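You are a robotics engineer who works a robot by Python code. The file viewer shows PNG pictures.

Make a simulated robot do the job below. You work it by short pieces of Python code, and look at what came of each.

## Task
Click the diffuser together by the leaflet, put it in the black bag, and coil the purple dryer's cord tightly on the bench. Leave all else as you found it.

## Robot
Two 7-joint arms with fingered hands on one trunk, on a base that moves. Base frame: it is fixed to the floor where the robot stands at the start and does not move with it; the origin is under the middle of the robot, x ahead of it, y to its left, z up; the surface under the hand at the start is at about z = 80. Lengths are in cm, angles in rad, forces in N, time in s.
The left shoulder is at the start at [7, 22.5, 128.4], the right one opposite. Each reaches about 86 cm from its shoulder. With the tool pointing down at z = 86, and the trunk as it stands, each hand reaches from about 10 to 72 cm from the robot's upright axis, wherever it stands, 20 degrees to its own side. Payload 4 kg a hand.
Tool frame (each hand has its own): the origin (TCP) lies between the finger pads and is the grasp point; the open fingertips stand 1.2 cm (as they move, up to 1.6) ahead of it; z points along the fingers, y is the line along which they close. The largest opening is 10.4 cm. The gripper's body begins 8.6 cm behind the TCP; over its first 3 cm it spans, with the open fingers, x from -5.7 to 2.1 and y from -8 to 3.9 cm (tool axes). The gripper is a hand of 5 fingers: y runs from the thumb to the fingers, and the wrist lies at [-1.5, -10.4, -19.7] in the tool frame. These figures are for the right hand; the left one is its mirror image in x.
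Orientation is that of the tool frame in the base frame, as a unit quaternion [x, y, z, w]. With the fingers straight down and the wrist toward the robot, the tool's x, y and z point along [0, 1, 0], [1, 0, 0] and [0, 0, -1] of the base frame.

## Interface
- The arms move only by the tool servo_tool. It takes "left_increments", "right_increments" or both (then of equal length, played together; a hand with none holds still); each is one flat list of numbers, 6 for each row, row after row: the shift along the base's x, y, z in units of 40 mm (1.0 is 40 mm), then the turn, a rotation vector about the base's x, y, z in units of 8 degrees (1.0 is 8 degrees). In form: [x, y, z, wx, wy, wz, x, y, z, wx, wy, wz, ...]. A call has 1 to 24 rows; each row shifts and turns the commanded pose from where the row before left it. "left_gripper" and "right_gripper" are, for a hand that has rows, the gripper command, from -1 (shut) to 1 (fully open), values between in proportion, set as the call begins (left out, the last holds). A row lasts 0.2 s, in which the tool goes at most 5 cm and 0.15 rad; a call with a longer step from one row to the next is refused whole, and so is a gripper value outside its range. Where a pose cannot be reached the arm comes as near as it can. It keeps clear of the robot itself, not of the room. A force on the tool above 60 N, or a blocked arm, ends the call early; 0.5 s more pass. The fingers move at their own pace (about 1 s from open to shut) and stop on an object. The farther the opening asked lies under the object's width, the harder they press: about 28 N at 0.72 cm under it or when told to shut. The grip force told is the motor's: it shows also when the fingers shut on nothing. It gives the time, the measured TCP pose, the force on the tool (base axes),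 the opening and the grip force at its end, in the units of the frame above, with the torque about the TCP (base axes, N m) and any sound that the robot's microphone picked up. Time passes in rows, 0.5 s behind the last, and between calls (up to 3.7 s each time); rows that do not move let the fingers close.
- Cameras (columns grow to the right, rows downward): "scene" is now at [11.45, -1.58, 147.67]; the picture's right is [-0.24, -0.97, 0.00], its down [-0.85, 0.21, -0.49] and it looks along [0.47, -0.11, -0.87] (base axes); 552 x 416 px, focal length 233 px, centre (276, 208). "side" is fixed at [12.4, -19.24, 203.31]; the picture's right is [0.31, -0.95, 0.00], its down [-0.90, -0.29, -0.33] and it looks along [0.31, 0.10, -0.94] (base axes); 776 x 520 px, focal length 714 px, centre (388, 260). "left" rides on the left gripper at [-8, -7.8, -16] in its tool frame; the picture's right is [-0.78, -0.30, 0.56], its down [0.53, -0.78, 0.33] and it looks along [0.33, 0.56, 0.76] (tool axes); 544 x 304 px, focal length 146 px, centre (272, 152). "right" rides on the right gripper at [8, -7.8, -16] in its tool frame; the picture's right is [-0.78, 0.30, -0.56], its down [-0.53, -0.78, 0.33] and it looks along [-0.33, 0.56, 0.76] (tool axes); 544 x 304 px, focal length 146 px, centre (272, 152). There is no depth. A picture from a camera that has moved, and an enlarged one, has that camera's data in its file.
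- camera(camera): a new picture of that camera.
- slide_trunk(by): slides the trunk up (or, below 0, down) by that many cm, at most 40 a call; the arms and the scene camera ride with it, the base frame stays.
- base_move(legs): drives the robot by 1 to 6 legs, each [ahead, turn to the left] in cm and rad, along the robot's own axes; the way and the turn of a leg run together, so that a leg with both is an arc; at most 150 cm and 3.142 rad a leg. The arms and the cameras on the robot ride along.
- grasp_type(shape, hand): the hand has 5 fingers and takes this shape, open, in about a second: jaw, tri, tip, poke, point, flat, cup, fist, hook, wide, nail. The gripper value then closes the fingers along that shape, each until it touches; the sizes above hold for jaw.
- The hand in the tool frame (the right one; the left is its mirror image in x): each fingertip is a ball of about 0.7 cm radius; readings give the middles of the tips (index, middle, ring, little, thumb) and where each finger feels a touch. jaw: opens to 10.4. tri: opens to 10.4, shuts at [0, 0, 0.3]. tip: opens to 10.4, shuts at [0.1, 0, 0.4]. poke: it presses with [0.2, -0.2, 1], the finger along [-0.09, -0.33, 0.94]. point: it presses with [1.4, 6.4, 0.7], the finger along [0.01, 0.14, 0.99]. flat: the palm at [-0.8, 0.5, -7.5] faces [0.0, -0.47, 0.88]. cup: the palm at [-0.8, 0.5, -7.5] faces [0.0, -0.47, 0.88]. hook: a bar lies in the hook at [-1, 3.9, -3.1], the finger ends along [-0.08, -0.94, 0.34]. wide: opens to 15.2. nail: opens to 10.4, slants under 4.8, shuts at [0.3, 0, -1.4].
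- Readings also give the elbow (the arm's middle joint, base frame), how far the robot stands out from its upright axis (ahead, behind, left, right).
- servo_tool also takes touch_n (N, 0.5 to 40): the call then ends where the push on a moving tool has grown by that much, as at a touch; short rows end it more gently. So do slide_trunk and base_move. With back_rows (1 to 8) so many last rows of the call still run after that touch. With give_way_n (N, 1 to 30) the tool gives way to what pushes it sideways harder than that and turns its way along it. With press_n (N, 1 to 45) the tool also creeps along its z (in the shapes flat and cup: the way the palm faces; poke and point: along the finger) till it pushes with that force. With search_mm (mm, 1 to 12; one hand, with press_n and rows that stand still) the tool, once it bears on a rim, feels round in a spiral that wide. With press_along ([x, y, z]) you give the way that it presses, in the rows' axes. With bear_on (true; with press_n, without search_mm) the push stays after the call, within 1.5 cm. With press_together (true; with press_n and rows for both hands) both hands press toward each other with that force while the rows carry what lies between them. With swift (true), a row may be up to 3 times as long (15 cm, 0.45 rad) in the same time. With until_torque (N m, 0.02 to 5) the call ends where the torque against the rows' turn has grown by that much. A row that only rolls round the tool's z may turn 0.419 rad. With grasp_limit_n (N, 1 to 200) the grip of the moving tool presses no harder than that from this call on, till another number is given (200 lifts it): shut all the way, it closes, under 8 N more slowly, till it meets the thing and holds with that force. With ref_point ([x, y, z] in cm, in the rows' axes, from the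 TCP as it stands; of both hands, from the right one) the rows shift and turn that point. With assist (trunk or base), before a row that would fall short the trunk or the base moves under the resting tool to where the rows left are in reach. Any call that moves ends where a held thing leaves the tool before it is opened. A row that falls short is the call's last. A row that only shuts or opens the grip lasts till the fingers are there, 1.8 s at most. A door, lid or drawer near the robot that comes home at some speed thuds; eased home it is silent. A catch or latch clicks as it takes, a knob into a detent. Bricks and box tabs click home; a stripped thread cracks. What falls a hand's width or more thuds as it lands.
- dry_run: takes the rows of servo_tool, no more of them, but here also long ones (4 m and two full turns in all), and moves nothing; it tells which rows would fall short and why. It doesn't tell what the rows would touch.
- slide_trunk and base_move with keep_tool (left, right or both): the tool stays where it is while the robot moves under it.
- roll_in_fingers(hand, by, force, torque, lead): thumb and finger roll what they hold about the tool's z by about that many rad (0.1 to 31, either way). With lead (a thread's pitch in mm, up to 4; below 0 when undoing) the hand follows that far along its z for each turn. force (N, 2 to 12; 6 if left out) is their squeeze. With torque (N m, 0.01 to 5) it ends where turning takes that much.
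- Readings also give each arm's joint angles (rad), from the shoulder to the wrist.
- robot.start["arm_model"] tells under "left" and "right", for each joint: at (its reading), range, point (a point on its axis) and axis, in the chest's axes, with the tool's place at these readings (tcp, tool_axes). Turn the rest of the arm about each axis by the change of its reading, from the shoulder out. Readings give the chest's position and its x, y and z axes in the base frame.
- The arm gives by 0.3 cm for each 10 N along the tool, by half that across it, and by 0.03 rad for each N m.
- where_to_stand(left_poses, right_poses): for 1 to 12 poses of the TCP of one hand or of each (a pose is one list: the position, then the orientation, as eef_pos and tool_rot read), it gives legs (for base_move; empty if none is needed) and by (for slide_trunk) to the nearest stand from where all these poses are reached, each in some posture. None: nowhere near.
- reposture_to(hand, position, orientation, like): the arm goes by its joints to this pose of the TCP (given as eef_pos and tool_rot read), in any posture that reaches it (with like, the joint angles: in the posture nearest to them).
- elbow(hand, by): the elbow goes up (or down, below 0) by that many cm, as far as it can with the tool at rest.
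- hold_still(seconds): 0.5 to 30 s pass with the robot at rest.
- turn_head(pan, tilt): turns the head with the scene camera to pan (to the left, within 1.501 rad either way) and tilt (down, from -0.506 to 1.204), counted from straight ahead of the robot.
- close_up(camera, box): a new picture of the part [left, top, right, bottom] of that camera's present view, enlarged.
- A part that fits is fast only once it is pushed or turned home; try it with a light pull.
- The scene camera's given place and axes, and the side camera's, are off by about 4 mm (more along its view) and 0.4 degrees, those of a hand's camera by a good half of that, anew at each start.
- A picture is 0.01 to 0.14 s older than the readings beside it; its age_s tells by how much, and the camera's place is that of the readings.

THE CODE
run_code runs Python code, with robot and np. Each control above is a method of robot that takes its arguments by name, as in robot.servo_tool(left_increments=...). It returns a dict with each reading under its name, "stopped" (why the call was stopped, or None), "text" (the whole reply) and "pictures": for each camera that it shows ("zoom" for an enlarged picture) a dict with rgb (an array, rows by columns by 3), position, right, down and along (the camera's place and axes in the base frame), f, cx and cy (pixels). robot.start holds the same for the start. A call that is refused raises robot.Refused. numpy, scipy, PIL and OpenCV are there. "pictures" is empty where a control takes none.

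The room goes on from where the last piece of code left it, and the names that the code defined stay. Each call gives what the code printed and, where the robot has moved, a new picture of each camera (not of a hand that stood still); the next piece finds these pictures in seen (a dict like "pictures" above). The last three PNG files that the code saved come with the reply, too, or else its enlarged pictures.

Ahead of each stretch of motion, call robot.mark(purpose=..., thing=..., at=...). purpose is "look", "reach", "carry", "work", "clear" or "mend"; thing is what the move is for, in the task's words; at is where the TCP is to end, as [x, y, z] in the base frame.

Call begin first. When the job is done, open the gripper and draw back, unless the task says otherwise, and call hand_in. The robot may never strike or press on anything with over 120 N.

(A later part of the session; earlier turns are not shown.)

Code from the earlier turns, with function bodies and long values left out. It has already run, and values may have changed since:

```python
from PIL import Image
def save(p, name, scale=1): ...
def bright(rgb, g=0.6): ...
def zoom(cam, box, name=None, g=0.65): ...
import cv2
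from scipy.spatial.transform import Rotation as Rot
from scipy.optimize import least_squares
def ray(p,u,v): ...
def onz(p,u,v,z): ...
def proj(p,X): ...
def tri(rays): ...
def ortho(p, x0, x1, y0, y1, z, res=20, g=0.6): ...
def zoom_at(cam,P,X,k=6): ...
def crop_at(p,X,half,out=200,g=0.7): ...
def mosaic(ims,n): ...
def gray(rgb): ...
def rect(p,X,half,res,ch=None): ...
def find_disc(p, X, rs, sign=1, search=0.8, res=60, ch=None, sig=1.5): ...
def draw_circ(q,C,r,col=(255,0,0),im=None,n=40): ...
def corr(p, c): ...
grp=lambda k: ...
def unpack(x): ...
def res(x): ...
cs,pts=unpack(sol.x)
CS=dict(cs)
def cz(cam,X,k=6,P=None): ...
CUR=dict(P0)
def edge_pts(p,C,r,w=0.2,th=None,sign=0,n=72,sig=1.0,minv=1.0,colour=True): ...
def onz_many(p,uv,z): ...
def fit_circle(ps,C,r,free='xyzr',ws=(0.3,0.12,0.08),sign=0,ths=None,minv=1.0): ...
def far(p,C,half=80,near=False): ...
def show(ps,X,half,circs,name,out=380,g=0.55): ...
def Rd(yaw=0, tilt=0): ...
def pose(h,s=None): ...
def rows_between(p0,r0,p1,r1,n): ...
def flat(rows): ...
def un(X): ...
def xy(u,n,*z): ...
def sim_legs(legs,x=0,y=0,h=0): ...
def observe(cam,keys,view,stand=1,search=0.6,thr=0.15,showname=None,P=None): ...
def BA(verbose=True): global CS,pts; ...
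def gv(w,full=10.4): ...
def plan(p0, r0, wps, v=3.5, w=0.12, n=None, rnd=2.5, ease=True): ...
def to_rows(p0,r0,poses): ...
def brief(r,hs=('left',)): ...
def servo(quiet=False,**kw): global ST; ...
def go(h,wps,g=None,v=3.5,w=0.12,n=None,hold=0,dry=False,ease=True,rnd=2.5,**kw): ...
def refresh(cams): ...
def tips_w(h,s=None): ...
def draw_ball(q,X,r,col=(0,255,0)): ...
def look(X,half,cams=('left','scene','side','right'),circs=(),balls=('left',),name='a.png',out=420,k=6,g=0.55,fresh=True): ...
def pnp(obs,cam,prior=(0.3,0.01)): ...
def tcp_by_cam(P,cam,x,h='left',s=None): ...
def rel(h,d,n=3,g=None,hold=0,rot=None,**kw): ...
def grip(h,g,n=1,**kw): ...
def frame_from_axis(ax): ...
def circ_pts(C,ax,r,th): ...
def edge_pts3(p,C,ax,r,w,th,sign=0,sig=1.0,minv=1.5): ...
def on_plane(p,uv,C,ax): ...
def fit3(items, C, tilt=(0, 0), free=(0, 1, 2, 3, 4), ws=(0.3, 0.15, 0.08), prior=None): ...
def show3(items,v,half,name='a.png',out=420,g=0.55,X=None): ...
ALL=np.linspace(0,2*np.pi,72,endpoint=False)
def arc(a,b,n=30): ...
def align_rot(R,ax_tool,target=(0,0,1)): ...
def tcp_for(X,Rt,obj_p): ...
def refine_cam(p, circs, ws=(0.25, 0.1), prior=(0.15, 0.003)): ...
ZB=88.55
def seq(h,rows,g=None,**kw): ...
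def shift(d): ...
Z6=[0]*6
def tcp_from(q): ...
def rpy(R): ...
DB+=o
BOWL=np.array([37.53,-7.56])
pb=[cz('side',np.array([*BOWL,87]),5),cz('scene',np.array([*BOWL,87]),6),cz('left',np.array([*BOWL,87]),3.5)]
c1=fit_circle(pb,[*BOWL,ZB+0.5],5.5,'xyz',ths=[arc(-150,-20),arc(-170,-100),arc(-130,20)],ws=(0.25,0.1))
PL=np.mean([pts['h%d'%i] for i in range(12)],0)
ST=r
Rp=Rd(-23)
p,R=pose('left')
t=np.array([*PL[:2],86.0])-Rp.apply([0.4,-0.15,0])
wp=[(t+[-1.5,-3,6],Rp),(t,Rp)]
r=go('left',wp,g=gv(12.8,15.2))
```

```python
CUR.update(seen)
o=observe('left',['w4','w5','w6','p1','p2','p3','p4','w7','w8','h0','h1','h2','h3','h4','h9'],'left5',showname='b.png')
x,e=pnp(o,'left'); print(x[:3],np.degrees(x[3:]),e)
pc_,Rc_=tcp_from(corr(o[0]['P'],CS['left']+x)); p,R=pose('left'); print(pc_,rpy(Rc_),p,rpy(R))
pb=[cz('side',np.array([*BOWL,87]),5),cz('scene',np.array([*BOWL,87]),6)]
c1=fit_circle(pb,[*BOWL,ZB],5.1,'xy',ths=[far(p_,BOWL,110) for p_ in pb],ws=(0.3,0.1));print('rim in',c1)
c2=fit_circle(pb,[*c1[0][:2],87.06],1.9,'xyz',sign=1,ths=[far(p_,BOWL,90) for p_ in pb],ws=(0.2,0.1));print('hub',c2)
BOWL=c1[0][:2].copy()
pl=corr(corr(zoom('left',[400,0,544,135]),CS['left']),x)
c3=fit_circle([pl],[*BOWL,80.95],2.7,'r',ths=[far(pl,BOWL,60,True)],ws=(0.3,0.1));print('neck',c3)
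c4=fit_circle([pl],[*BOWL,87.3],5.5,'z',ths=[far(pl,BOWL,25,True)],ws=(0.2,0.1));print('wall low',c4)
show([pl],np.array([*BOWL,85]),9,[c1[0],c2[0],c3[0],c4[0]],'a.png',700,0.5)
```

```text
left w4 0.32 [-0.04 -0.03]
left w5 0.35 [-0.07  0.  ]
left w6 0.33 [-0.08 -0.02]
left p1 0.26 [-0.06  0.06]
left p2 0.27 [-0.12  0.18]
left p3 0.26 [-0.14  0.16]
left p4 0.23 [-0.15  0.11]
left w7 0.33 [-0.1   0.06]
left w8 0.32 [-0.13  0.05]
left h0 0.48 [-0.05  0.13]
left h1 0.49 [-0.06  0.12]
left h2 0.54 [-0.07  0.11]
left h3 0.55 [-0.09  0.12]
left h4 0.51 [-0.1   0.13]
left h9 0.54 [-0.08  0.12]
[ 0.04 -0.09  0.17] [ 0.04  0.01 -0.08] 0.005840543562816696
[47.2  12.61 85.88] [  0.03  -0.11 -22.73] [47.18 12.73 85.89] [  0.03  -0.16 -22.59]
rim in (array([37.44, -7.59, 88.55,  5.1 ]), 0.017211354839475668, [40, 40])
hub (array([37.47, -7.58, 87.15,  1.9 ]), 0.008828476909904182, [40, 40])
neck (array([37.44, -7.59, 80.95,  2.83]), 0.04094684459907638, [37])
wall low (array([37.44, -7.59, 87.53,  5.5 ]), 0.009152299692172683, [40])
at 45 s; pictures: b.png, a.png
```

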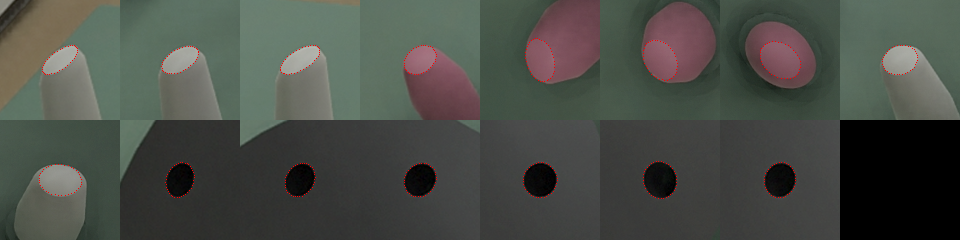

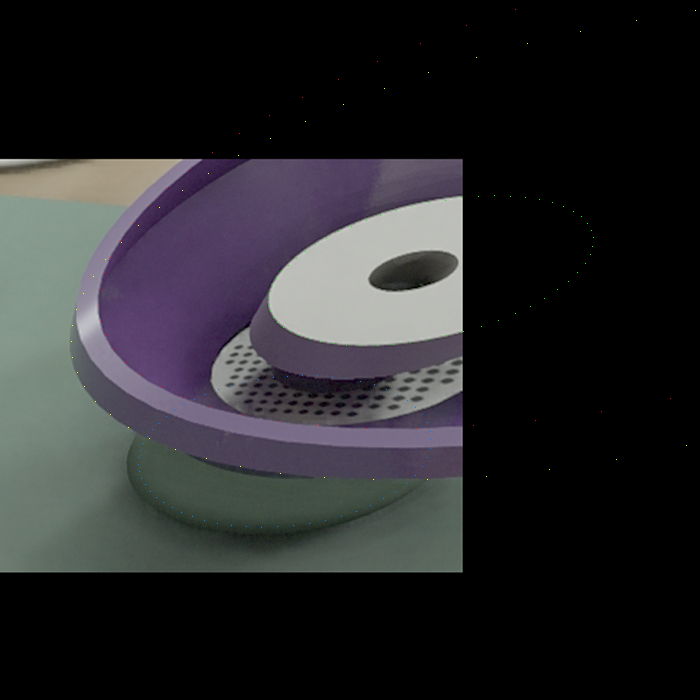

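```python
DB+=o
pl=corr(corr(zoom('left',[425,72,530,131]),CS['left']),x)
im=np.asarray(pl['rgb']).astype(float); im=np.clip(im/90,0,1)**0.8*255
im=cv2.resize(im.astype(np.uint8),None,fx=2,fy=2,interpolation=cv2.INTER_CUBIC)
q=dict(pl);q['rgb']=im;q['f']*=2;q['cx']*=2;q['cy']*=2
im0=im.copy()
for zz,rr,col in [(80.95,3.0,(255,0,0)),(81.75,3.0,(255,255,0)),(82.95,3.0,(0,255,255)),(82.95,2.6,(255,0,255))]:
    for u,w_ in proj(q,circ_pts([*BOWL,zz],[0,0,1],rr,far(pl,BOWL,90,True))): cv2.circle(im,(int(u),int(w_)),1,col,-1)
Image.fromarray(np.vstack([im0,im])).save('a.png')
```

```text
at 45 s; pictures: a.png
```

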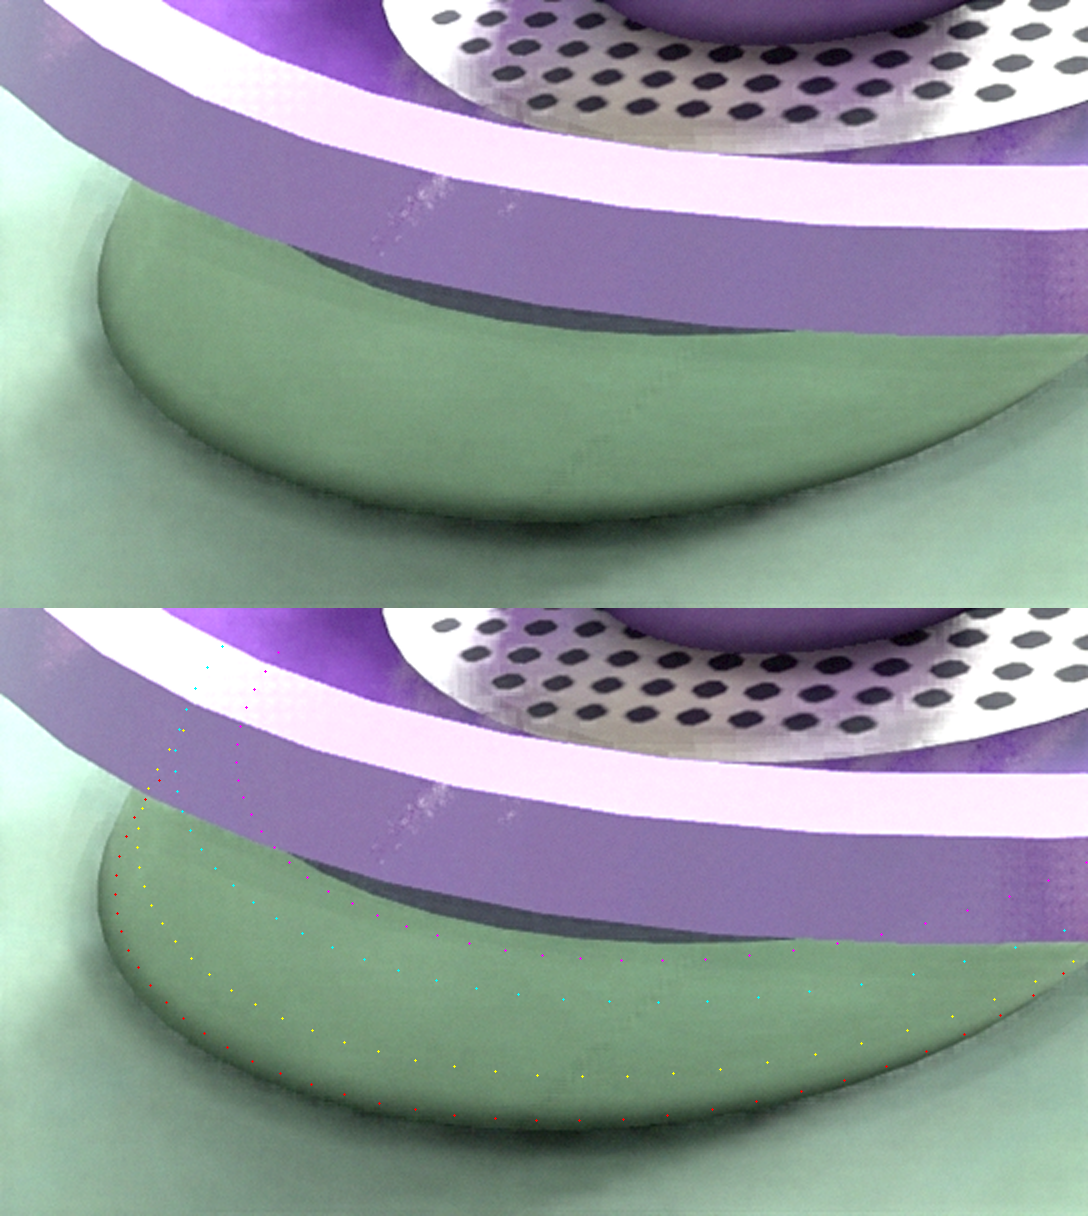

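```python
p,R=pose('left'); pe=0.7*pc_+0.3*p
t=np.array([*PL[:2],82.3])-R.apply([0.4,-0.15,0]); print(t-pe)
r=rel('left',t-pe,n=4)
r=grip('left',-1,grasp_limit_n=12); print(r['left_fingertips'])
Z=look([*PL[:2],82.5],9,cams=('left','scene','side'),circs=[[*PL,5.5]],out=430,k=2.5,balls=(),g=0.45)
```

```text
[ 0.06  0.04 -3.58]
left t 46.1 pos [47.11 12.76 82.23] rpy [  0.1   -0.06 -22.59] F [0.2, 0.0, 0.0] M [0.01, 0.01, -0.02] w 12.82 grip 0.1 elbow(un) [  2.44  22.17 100.59]
   >> left joints allow a turn about the tool's z of: [3.142, -1.745]
left t 47.6 pos [47.12 12.62 82.39] rpy [  0.1   -0.06 -22.59] F [-2.2, 0.8, 3.1] M [0.05, 0.1, 0.02] w 10.41 grip 12.0 elbow(un) [  2.36  22.36 100.46]
   >> left_mean force: [-0.21, 0.17, 0.46] | left_touch: [[-0.5, 4.99, -0.31], [1.04, 5.16, 0.43], -, -, [-0.02, -5.8, -0.31]] | right_mean force: [0.01, -0.11, -0.08] | left joints allow a turn about the tool's z of: [3.142, -1.745]
[[-0.58, 5.78, 0.38], [1.12, 5.69, 0.44], [2.8, 5.29, 0.01], [4.32, 5.21, -1.73], [-0.04, -6.5, -0.01]]
at 48 s; pictures: scene, left, side, a.png
```

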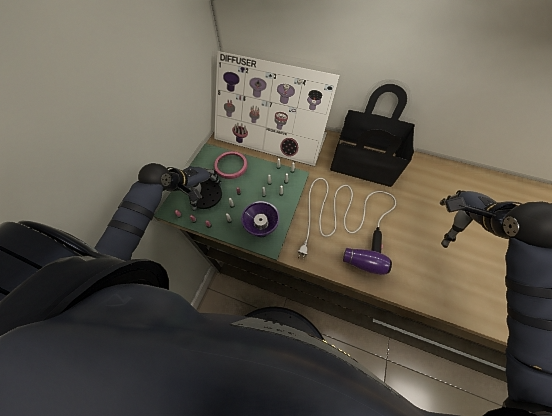

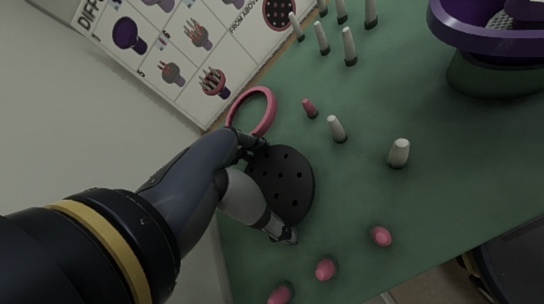

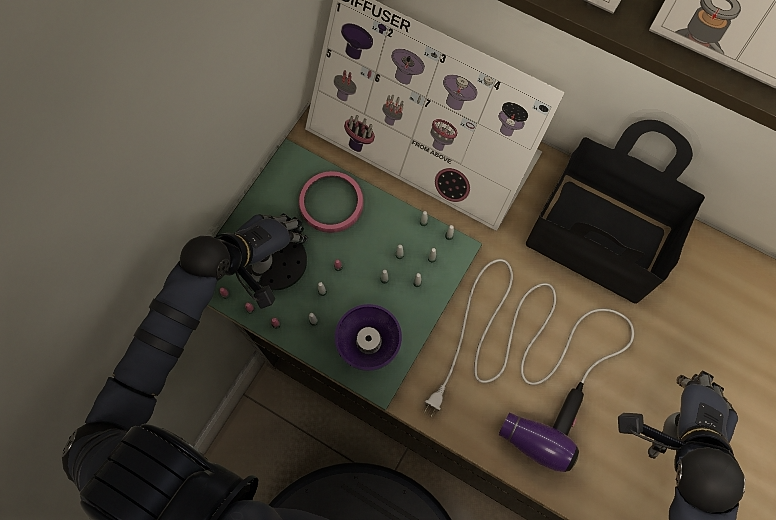

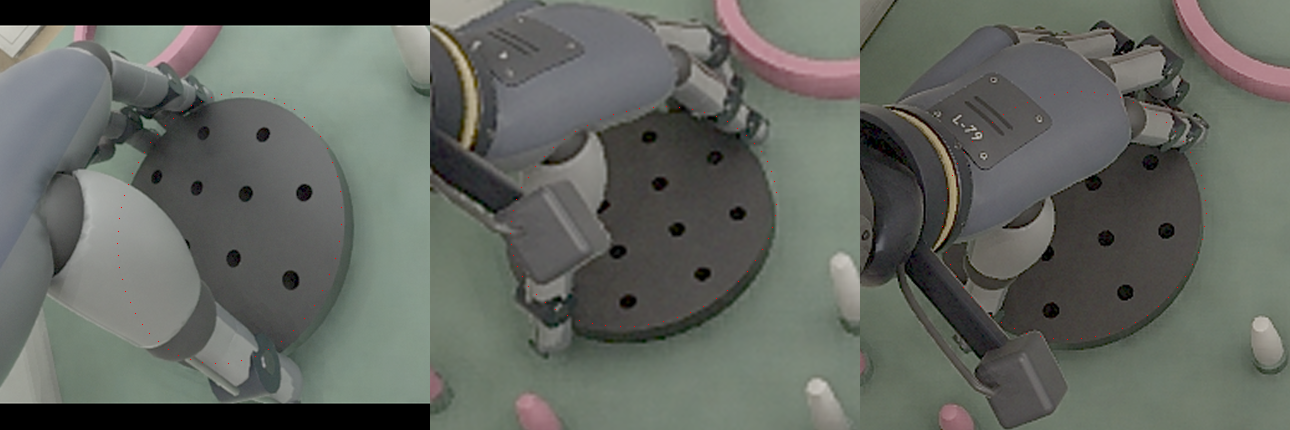

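```python
p,R=pose('left')
obj_p=np.array([0.35,-0.38,-0.26])
Rt=Rd(-32.5)
tgt=tcp_for([*BOWL,90.9],Rt,obj_p)
robot.mark(purpose='carry',thing='black plate',at=list(map(float,tgt-[0,0,1.3])))
wp=[(p+[0,0,3],R),(p+[-1,-2,7.5],R),(p+[-4,-9,10.0],Rd(-27)),(tgt+[0,0,1.8],Rt),(tgt,Rt)]
r=go('left',wp,v=2.6,rnd=1.5); print(r['left_fingertips'])
Z=look([*BOWL,90],8,cams=('left','scene','side'),circs=[[*BOWL,90.9,5.5],[*BOWL,87.55,5.5]],out=430,k=2.3,balls=(),g=0.45)
```

```text
left t 50.5 pos [39.14 -4.73 92.43] rpy [  0.11   0.2  -31.18] F [-0.6, 0.3, -0.3] M [-0.01, 0.05, -0.01] w 8.52 grip 0.1 elbow(un) [ 4.19 18.89 98.45]
   >> left joints allow a turn about the tool's z of: [4.014, -1.396] | stopped in row 13 (left hand): the held thing left the tool; the commanded pose is now the measured one
   STOPPED: stopped in row 13 (left hand): the held thing left the tool; the commanded pose is now the measured one
[[-0.6, 4.7, 0.59], [1.1, 4.41, 0.41], [2.63, 4.59, -0.02], [4.32, 5.39, -1.8], [0.02, -4.87, 0.29]]
at 51 s; pictures: scene, left, side, a.png
```

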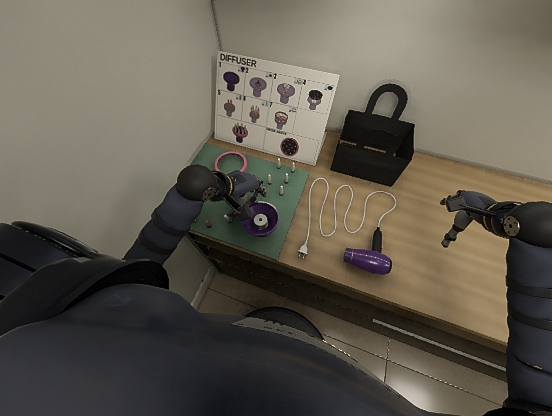

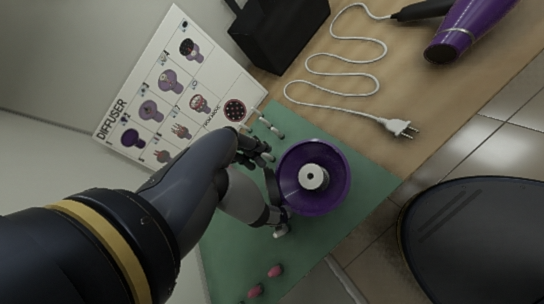

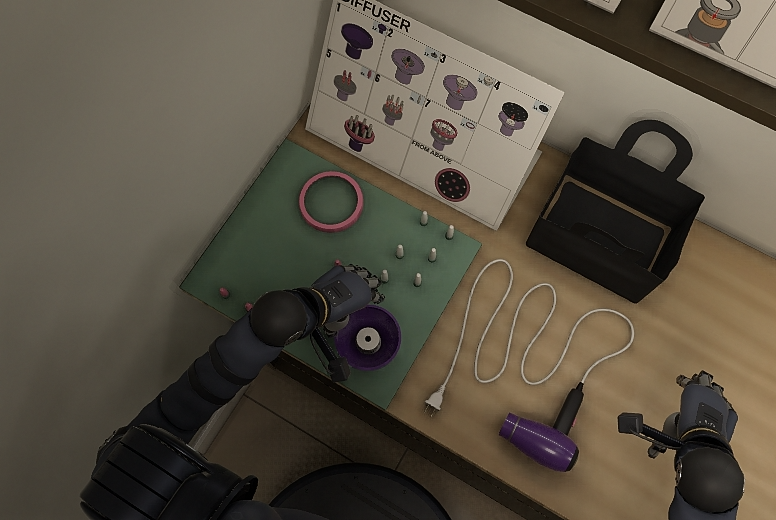

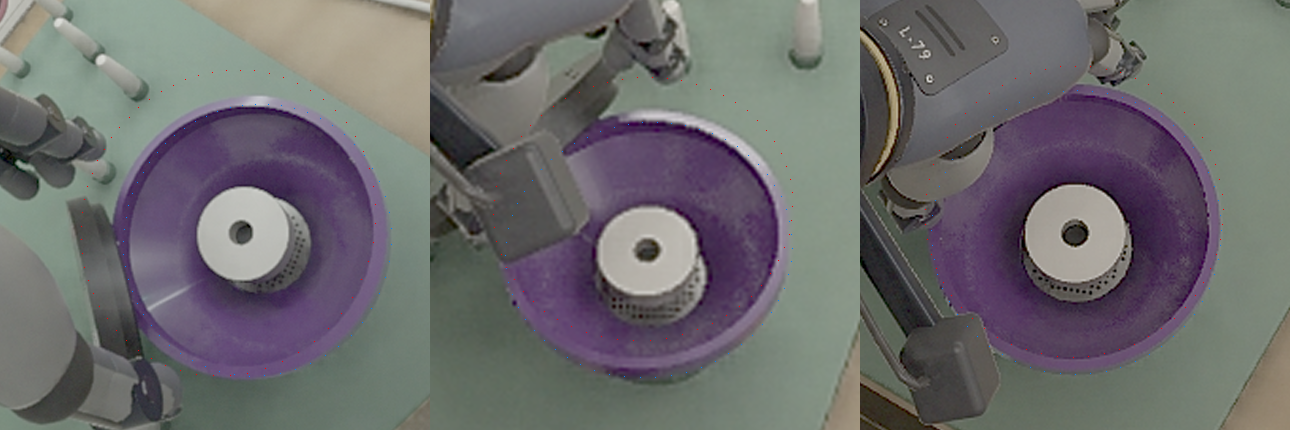

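```python
print(ST['text'])
r=robot.hold_still(seconds=0.5); ST=r; brief(r)
refresh(['left','scene','side','right'])
zl=zoom('left',[195,115,365,275],'a.png',0.45)
zs=zoom('scene',[195,165,295,245],'b.png',0.45)
zd=zoom('side',[270,240,420,380],'c.png',0.45)
```

```text
time_s: 50.5
left_eef_pos: [39.14, -4.73, 92.43]
left_tool_rot: [0.871, 0.491, 0.0, -0.002]
left_wrist_force: [-0.6, 0.3, -0.3]
left_moment: [-0.01, 0.05, -0.01]
left_gripper_width: 8.52
left_finger_force: 0.1
left_shape: wide
left_fingertips: [[-0.6, 4.7, 0.59], [1.1, 4.41, 0.41], [2.63, 4.59, -0.02], [4.32, 5.39, -1.8], [0.02, -4.87, 0.29]]
left_joint angles: [-0.138, 0.424, -0.091, 2.335, 0.419, -1.454, 0.073]
left_elbow: [8.24, 17.51, 98.45]
right_eef_pos: [38.43, -54.4, 96.46]
right_tool_rot: [0.78, 0.626, 0.0, 0.001]
right_wrist_force: [0.3, 0.0, -1.0]
right_moment: [0.01, 0.02, 0.0]
right_gripper_width: 10.39
right_finger_force: 0.0
right_shape: jaw
right_fingertips: [[0.61, 5.75, 0.25], [-1.12, 5.87, 0.34], [-2.86, 5.89, -0.03], [-4.26, 5.72, -1.97], [0.09, -5.92, 0.19]]
right_joint angles: [0.195, 0.55, -0.124, 2.098, 0.428, -1.534, 0.363]
right_elbow: [0.8, -58.26, 101.02]
left joints allow a turn about the tool's z of: [4.014, -1.396]
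trunk travel left (down, up): [-77.9, 16.1]
robot x, y, heading: [-4.51, -16.52, -0.22]
stands out: [57.6, 27.0, 42.9, 46.8]
chest position: [-4.42, -16.35, 128.37]
chest axes: [[0.9761, -0.2175, -0.0003], [0.2175, 0.9761, -0.0015], [0.0006, 0.0014, 1.0]]
head pan, tilt: [0.351, 1.051]
stopped in row 13 (left hand): the held thing left the tool; the commanded pose is now the measured one
left t 53.7 pos [39.23 -4.79 92.42] rpy [  0.21   0.14 -31.18] F [0.2, 0.4, -0.5] M [-0.02, -0.01, -0.03] w 3.35 grip 0.1 elbow(un) [ 4.19 18.89 98.45]
   >> left_mean force: [0.05, 0.07, 0.05] | right_mean force: [0.09, 0.05, -0.01]
at 55 s; pictures: scene, left, side, a.png, b.png, c.png
```

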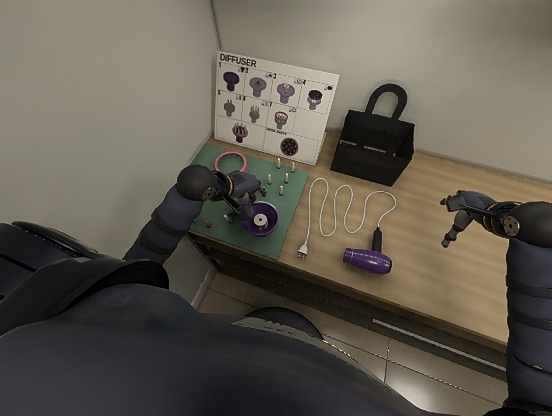

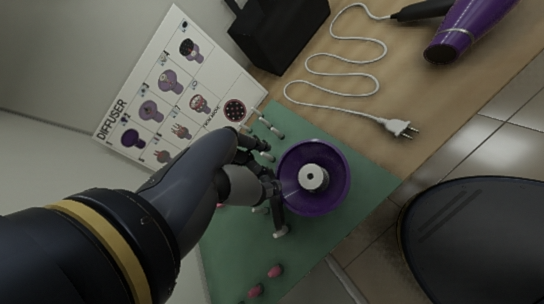

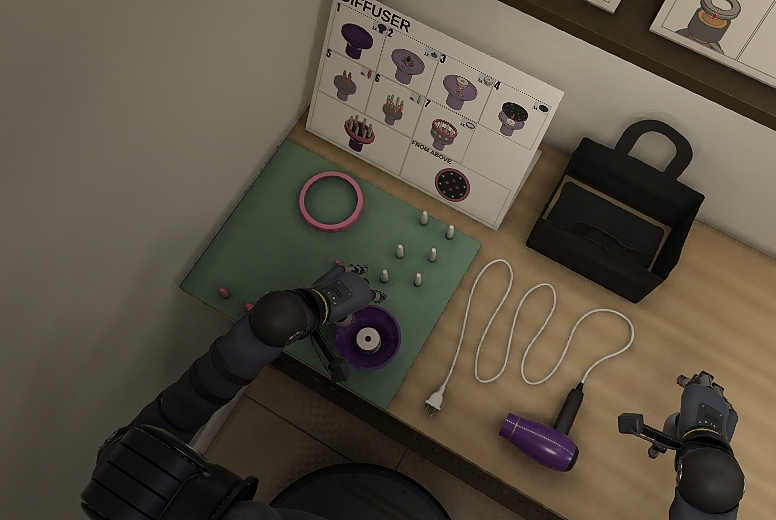

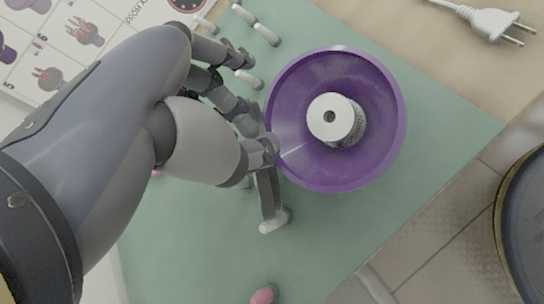

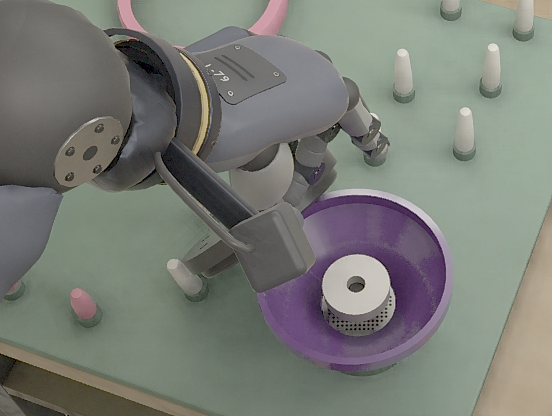

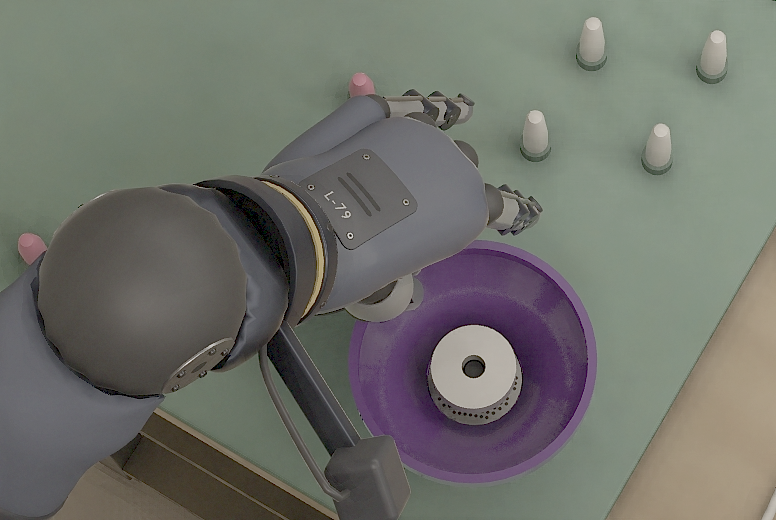

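```python
Zold=Z
qa=crop_at(Zold['left'],np.array([41.5,-0.5,85.5]),7.5,640,0.42); qb=crop_at(Zold['scene'],np.array([41.5,-0.5,85.5]),7.5,640,0.42)
Image.fromarray(np.hstack([qa['rgb'],qb['rgb']])).save('a.png')
zl=corr(zoom('left',[225,170,335,245]),CS['left']); zs=corr(zoom('scene',[215,185,270,226]),CS['scene'])
qc=crop_at(zl,np.array([41.5,-0.5,85.5]),7.5,640,0.42); qd=crop_at(zs,np.array([41.5,-0.5,85.5]),7.5,640,0.42)
Image.fromarray(np.hstack([qc['rgb'],qd['rgb']])).save('b.png')
print(ST['left_fingertips'])
```

```text
[[-0.66, 5.51, 0.35], [1.11, 0.31, 0.38], [2.69, 0.38, 0.08], [4.26, 5.92, -1.98], [0.02, -1.67, 0.33]]
at 57 s; pictures: a.png, b.png
```

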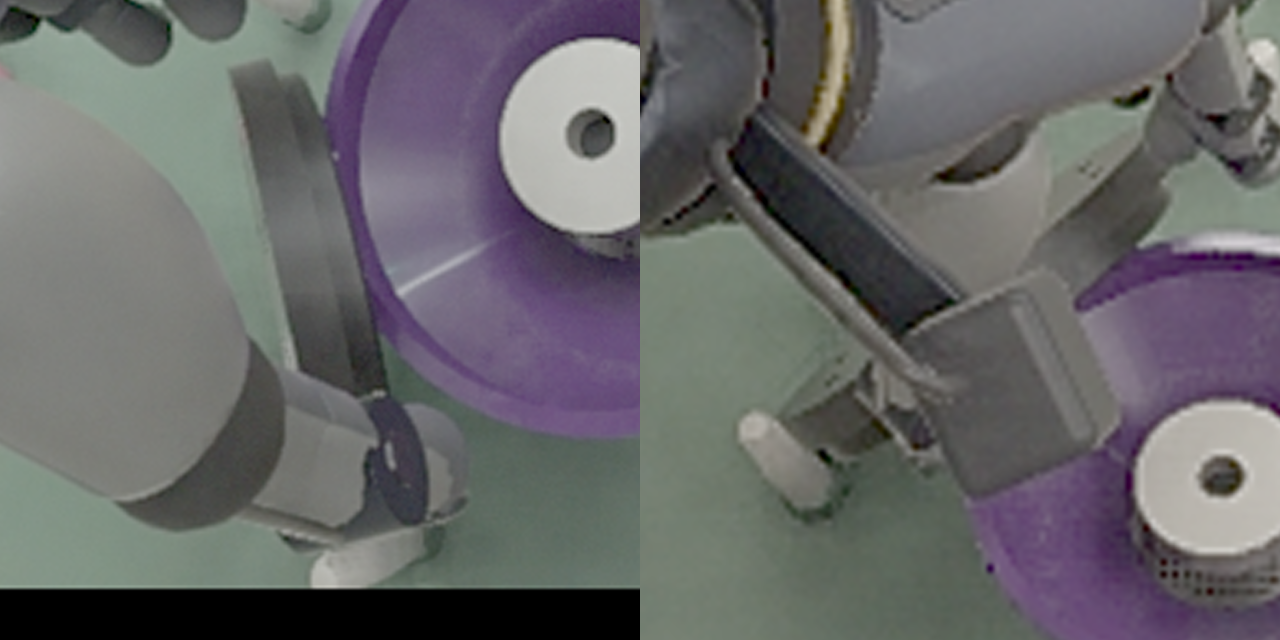

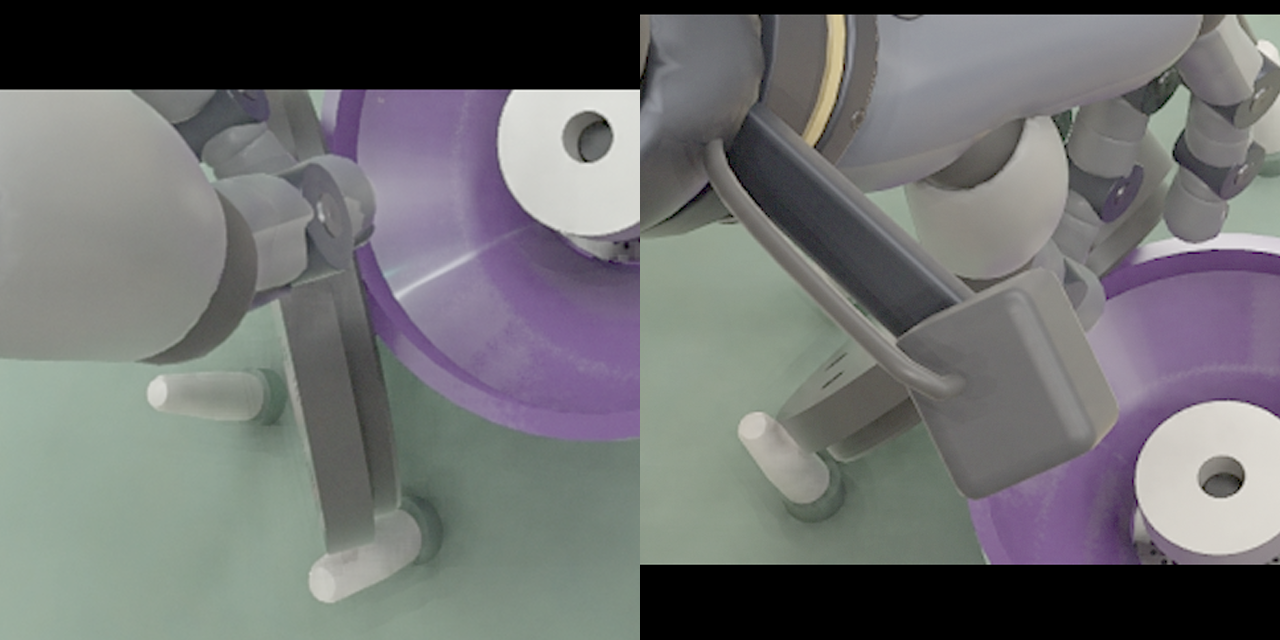

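```python
def plate_axis(az,tl): return np.array([np.cos(az)*np.sin(tl),np.sin(az)*np.sin(tl),np.cos(tl)])
TH=np.linspace(0,2*np.pi,720)
obsP=[(qc,0,5.5,[(281,305),(295,370),(312,450),(327,550)]),(qc,-1,5.5,[(336,280),(352,390),(367,470),(374,540)]),(qc,-1.7,5.05,[(365,290),(385,390),(400,500)]),
      (qa,0,5.5,[(231,67),(250,150)]),(qa,-1,5.5,[(271,60),(320,220)]),(qa,-1.7,5.05,[(300,75),(335,165)]),
      (qd,0,5.5,[(139,410),(180,398),(225,368),(165,375)]),(qd,-1,5.5,[(175,452),(230,422)]),(qd,-1.7,5.05,[(205,461),(270,428)]),
      (qb,-1.7,5.05,[(531,200),(500,240)]),(qb,0,5.5,[(480,175),(440,210)])]
def fP(x):
    a=plate_axis(x[3],x[4]);R=[]
    for q,d,r,P_ in obsP:
        uv=proj(q,circ_pts(x[:3]+d*a,a,r,TH))
        for u in P_: R.append(np.min(np.linalg.norm(uv-np.array(u),axis=1))/43)
    low=min(circ_pts(x[:3]-a,a,5.5,TH)[:,2].min(),circ_pts(x[:3]-1.7*a,a,5.05,TH)[:,2].min())
    R.append((low-80.95)*0.5)
    return np.array(R)
best=None
for tl in (55,65,75):
    s=least_squares(fP,[42,0,86.5,np.radians(55),np.radians(tl)],loss='soft_l1',f_scale=0.1,diff_step=1e-3)
    if best is None or s.cost<best.cost: best=s
xp=best.x; ap=plate_axis(xp[3],xp[4]); print(xp[:3],np.degrees(xp[3:]),best.fun)
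ims=[]
for q in (qa,qb,qc,qd):
    im=q['rgb'].copy()
    for d,r,col in [(0,5.5,(255,0,0)),(-1,5.5,(0,255,0)),(-1.7,5.05,(0,128,255))]:
        for u,w_ in proj(q,circ_pts(xp[:3]+d*ap,ap,r,ALL)): cv2.circle(im,(int(u),int(w_)),1,col,-1)
    for k in ('w7','w8'):
        u,w_=proj(q,pts[k]); cv2.circle(im,(int(u),int(w_)),4,(255,255,0),1)
    ims.append(im)
Image.fromarray(mosaic(ims,2)).save('a.png')
T=circ_pts(xp[:3],ap,5.5,TH); print('top',T[T[:,2].argmax()],'low',T[T[:,2].argmin()])
```

```text
[42.51 -0.42 86.08] [52.65 56.4 ] [ 0.04  0.03  0.03  0.    0.1   0.04  0.01  0.03  0.1   0.09  0.07  0.02  0.03  0.02  0.04  0.05  0.1   0.05  0.03  0.02  0.06  0.07  0.08  0.02
  0.03  0.09  0.1   0.17  0.16 -0.01]
top [40.68 -2.86 90.66] low [44.35  1.99 81.5 ]
at 57 s; pictures: a.png
```

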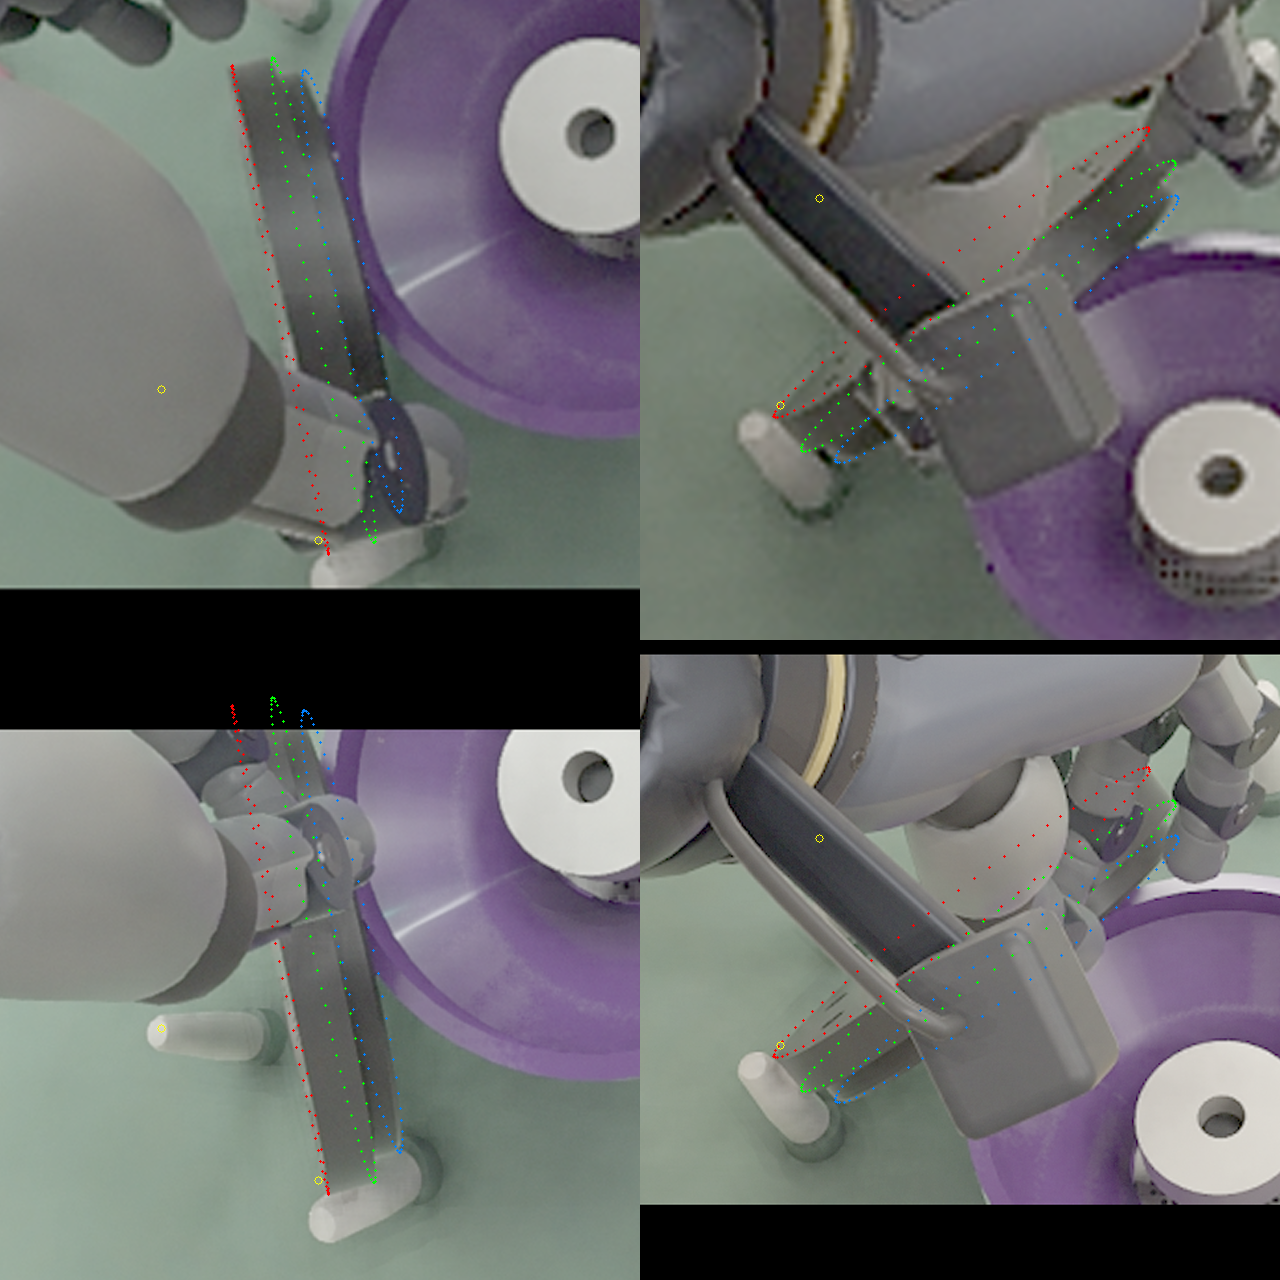

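```python
robot.mark(purpose='mend',thing='black plate',at=[39.0,-5.0,92.5])
r=robot.grasp_type(shape='tri',hand='right'); ST=r; print(r['right_fingertips'])
AZ=xp[3]
def Rpinch(az,tl):
    y=plate_axis(az,tl); z=np.array([np.cos(az)*np.cos(tl),np.sin(az)*np.cos(tl),-np.sin(tl)])
    return Rot.from_matrix(np.array([np.cross(y,z),y,z]).T)
def go2(wl,wr,gl=None,gr=None,v=3.5,w=0.12,dry=False,delay_r=0,delay_l=0,**kw):
    pl_,rl=pose('left');pr_,rr=pose('right')
    a=[Z6]*delay_l+to_rows(pl_,rl,plan(pl_,rl,wl,v,w)); b=[Z6]*delay_r+to_rows(pr_,rr,plan(pr_,rr,wr,v,w))
    n=max(len(a),len(b)); a+=[Z6]*(n-len(a)); b+=[Z6]*(n-len(b))
    A=dict(left_increments=flat(a),right_increments=flat(b))
    if dry:
        d=robot.dry_run(**A); print(n,d['text']); return d
    if gl is not None:A['left_gripper']=gl
    if gr is not None:A['right_gripper']=gr
    return servo(**A,**kw)
Rr=Rpinch(AZ,xp[4]); e_up=-Rr.apply([0,0,1])
pinch=xp[:3]-0.85*ap+4.75*e_up     # middle of the thickness, near the upper edge
pre=pinch+e_up*(0.3+3.3)
print(pinch,pre)
p,R=pose('left')
wl=[(p+[0.5,1.5,3],R),(np.array([47,15,96.]),Rd(-28))]
wr=[(pre+e_up*4+[0,-3,1],Rr),(pre,Rr)]
d=go2(wl,wr,dry=True)
# later poses of the right hand
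p0,r0=pose('right')
Rend=Rpinch(AZ,np.radians(18)); out=np.array([np.cos(AZ),np.sin(AZ),0])
pend=np.array([*BOWL,90.9])-out*6.6
ps_=[(pre,Rr),(pinch+out*1.5,Rpinch(AZ,np.radians(67))),(pinch+[0,0,9],Rpinch(AZ,np.radians(50))),(pend,Rend),(pend-[0,0,3]-out*3,Rend)]
print(robot.dry_run(right_increments=flat(to_rows(p0,r0,ps_)))['text'])
```

```text
[[0.82, 5.81, 0.3], [-0.9, 5.86, 0.36], [-2.58, -0.67, -5.09], [-3.67, -0.77, -5.6], [0.09, -5.92, 0.19]]
[40.48 -3.08 89.57] [39.27 -4.66 92.56]
17 every row is in reach
left fingertips at the last pose, as now bent (base frame): [[47.8, 14.0, 95.6], [47.7, 15.9, 95.6], [48.5, 17.4, 96.0], [52.8, 16.9, 97.2], [46.4, 15.4, 95.7]]
right fingertips at the last pose, as now bent (base frame): [[41.5, -0.1, 95.5], [43.1, -1.1, 95.5], [39.2, -8.8, 96.4], [39.9, -9.9, 96.8], [36.3, -8.5, 89.2]]
every row is in reach
right fingertips at the last pose, as now bent (base frame): [[32.1, -13.0, 93.3], [33.6, -14.0, 93.4], [30.5, -20.8, 88.8], [31.1, -21.9, 88.8], [30.5, -16.5, 82.2]]
at 58 s; pictures: scene, left, side
```

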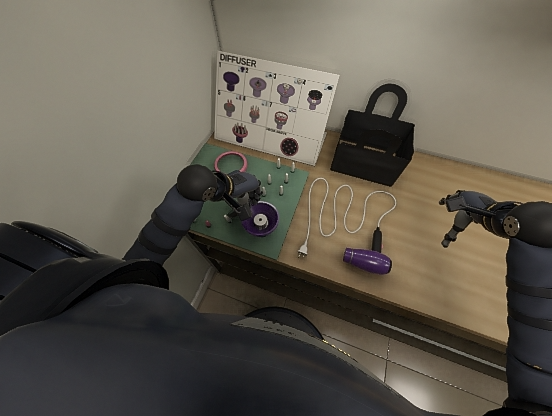

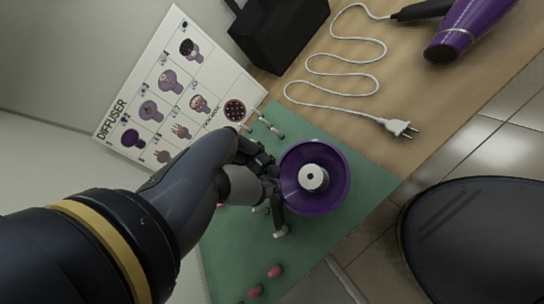

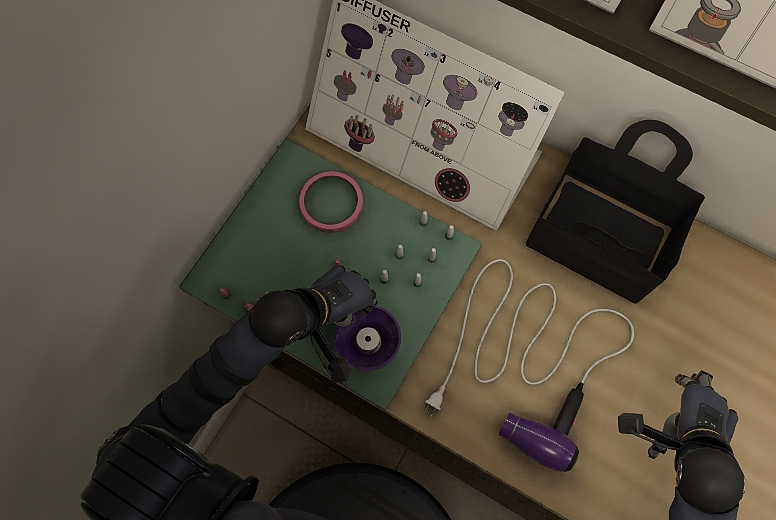

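```python
r=go2(wl,wr,gl=gv(13,15.2),gr=gv(2.9)); print(r['right_fingertips'],r['left_fingertips'])
Z=look([40.5,-2.5,88],9,cams=('left','scene','side','right'),out=520,k=2.5,balls=('right',),g=0.45)
```

```text
left t 61.7 pos [47.   15.09 96.05] rpy [ -0.35   0.08 -27.99] F [0.7, -0.8, 0.3] M [0.01, 0.0, -0.01] w 12.84 grip 0.1 elbow(un) [  4.31  26.85 103.46]
right t 61.7 pos [39.28 -4.49 92.63] rpy [  0.13 -33.23  52.45] F [-1.1, 0.3, -0.1] M [-0.01, 0.0, -0.03] w 3.09 grip 0.1 elbow(un) [ 16.64 -40.46  97.01]
   >> left joints allow a turn about the tool's z of: [3.142, -4.538] | right joints allow a turn about the tool's z of: [0.349, -3.491]
[[0.81, 2.05, 0.44], [-0.92, 2.2, 0.33], [-2.47, -0.63, -5.52], [-3.64, -0.79, -6.07], [-0.01, -2.27, 0.35]] [[-0.57, 7.26, -0.49], [1.09, 7.15, -0.39], [2.76, 7.35, -0.81], [4.28, 6.88, -2.84], [-0.13, -7.36, -0.6]]
at 62 s; pictures: scene, right, left, side, a.png
```

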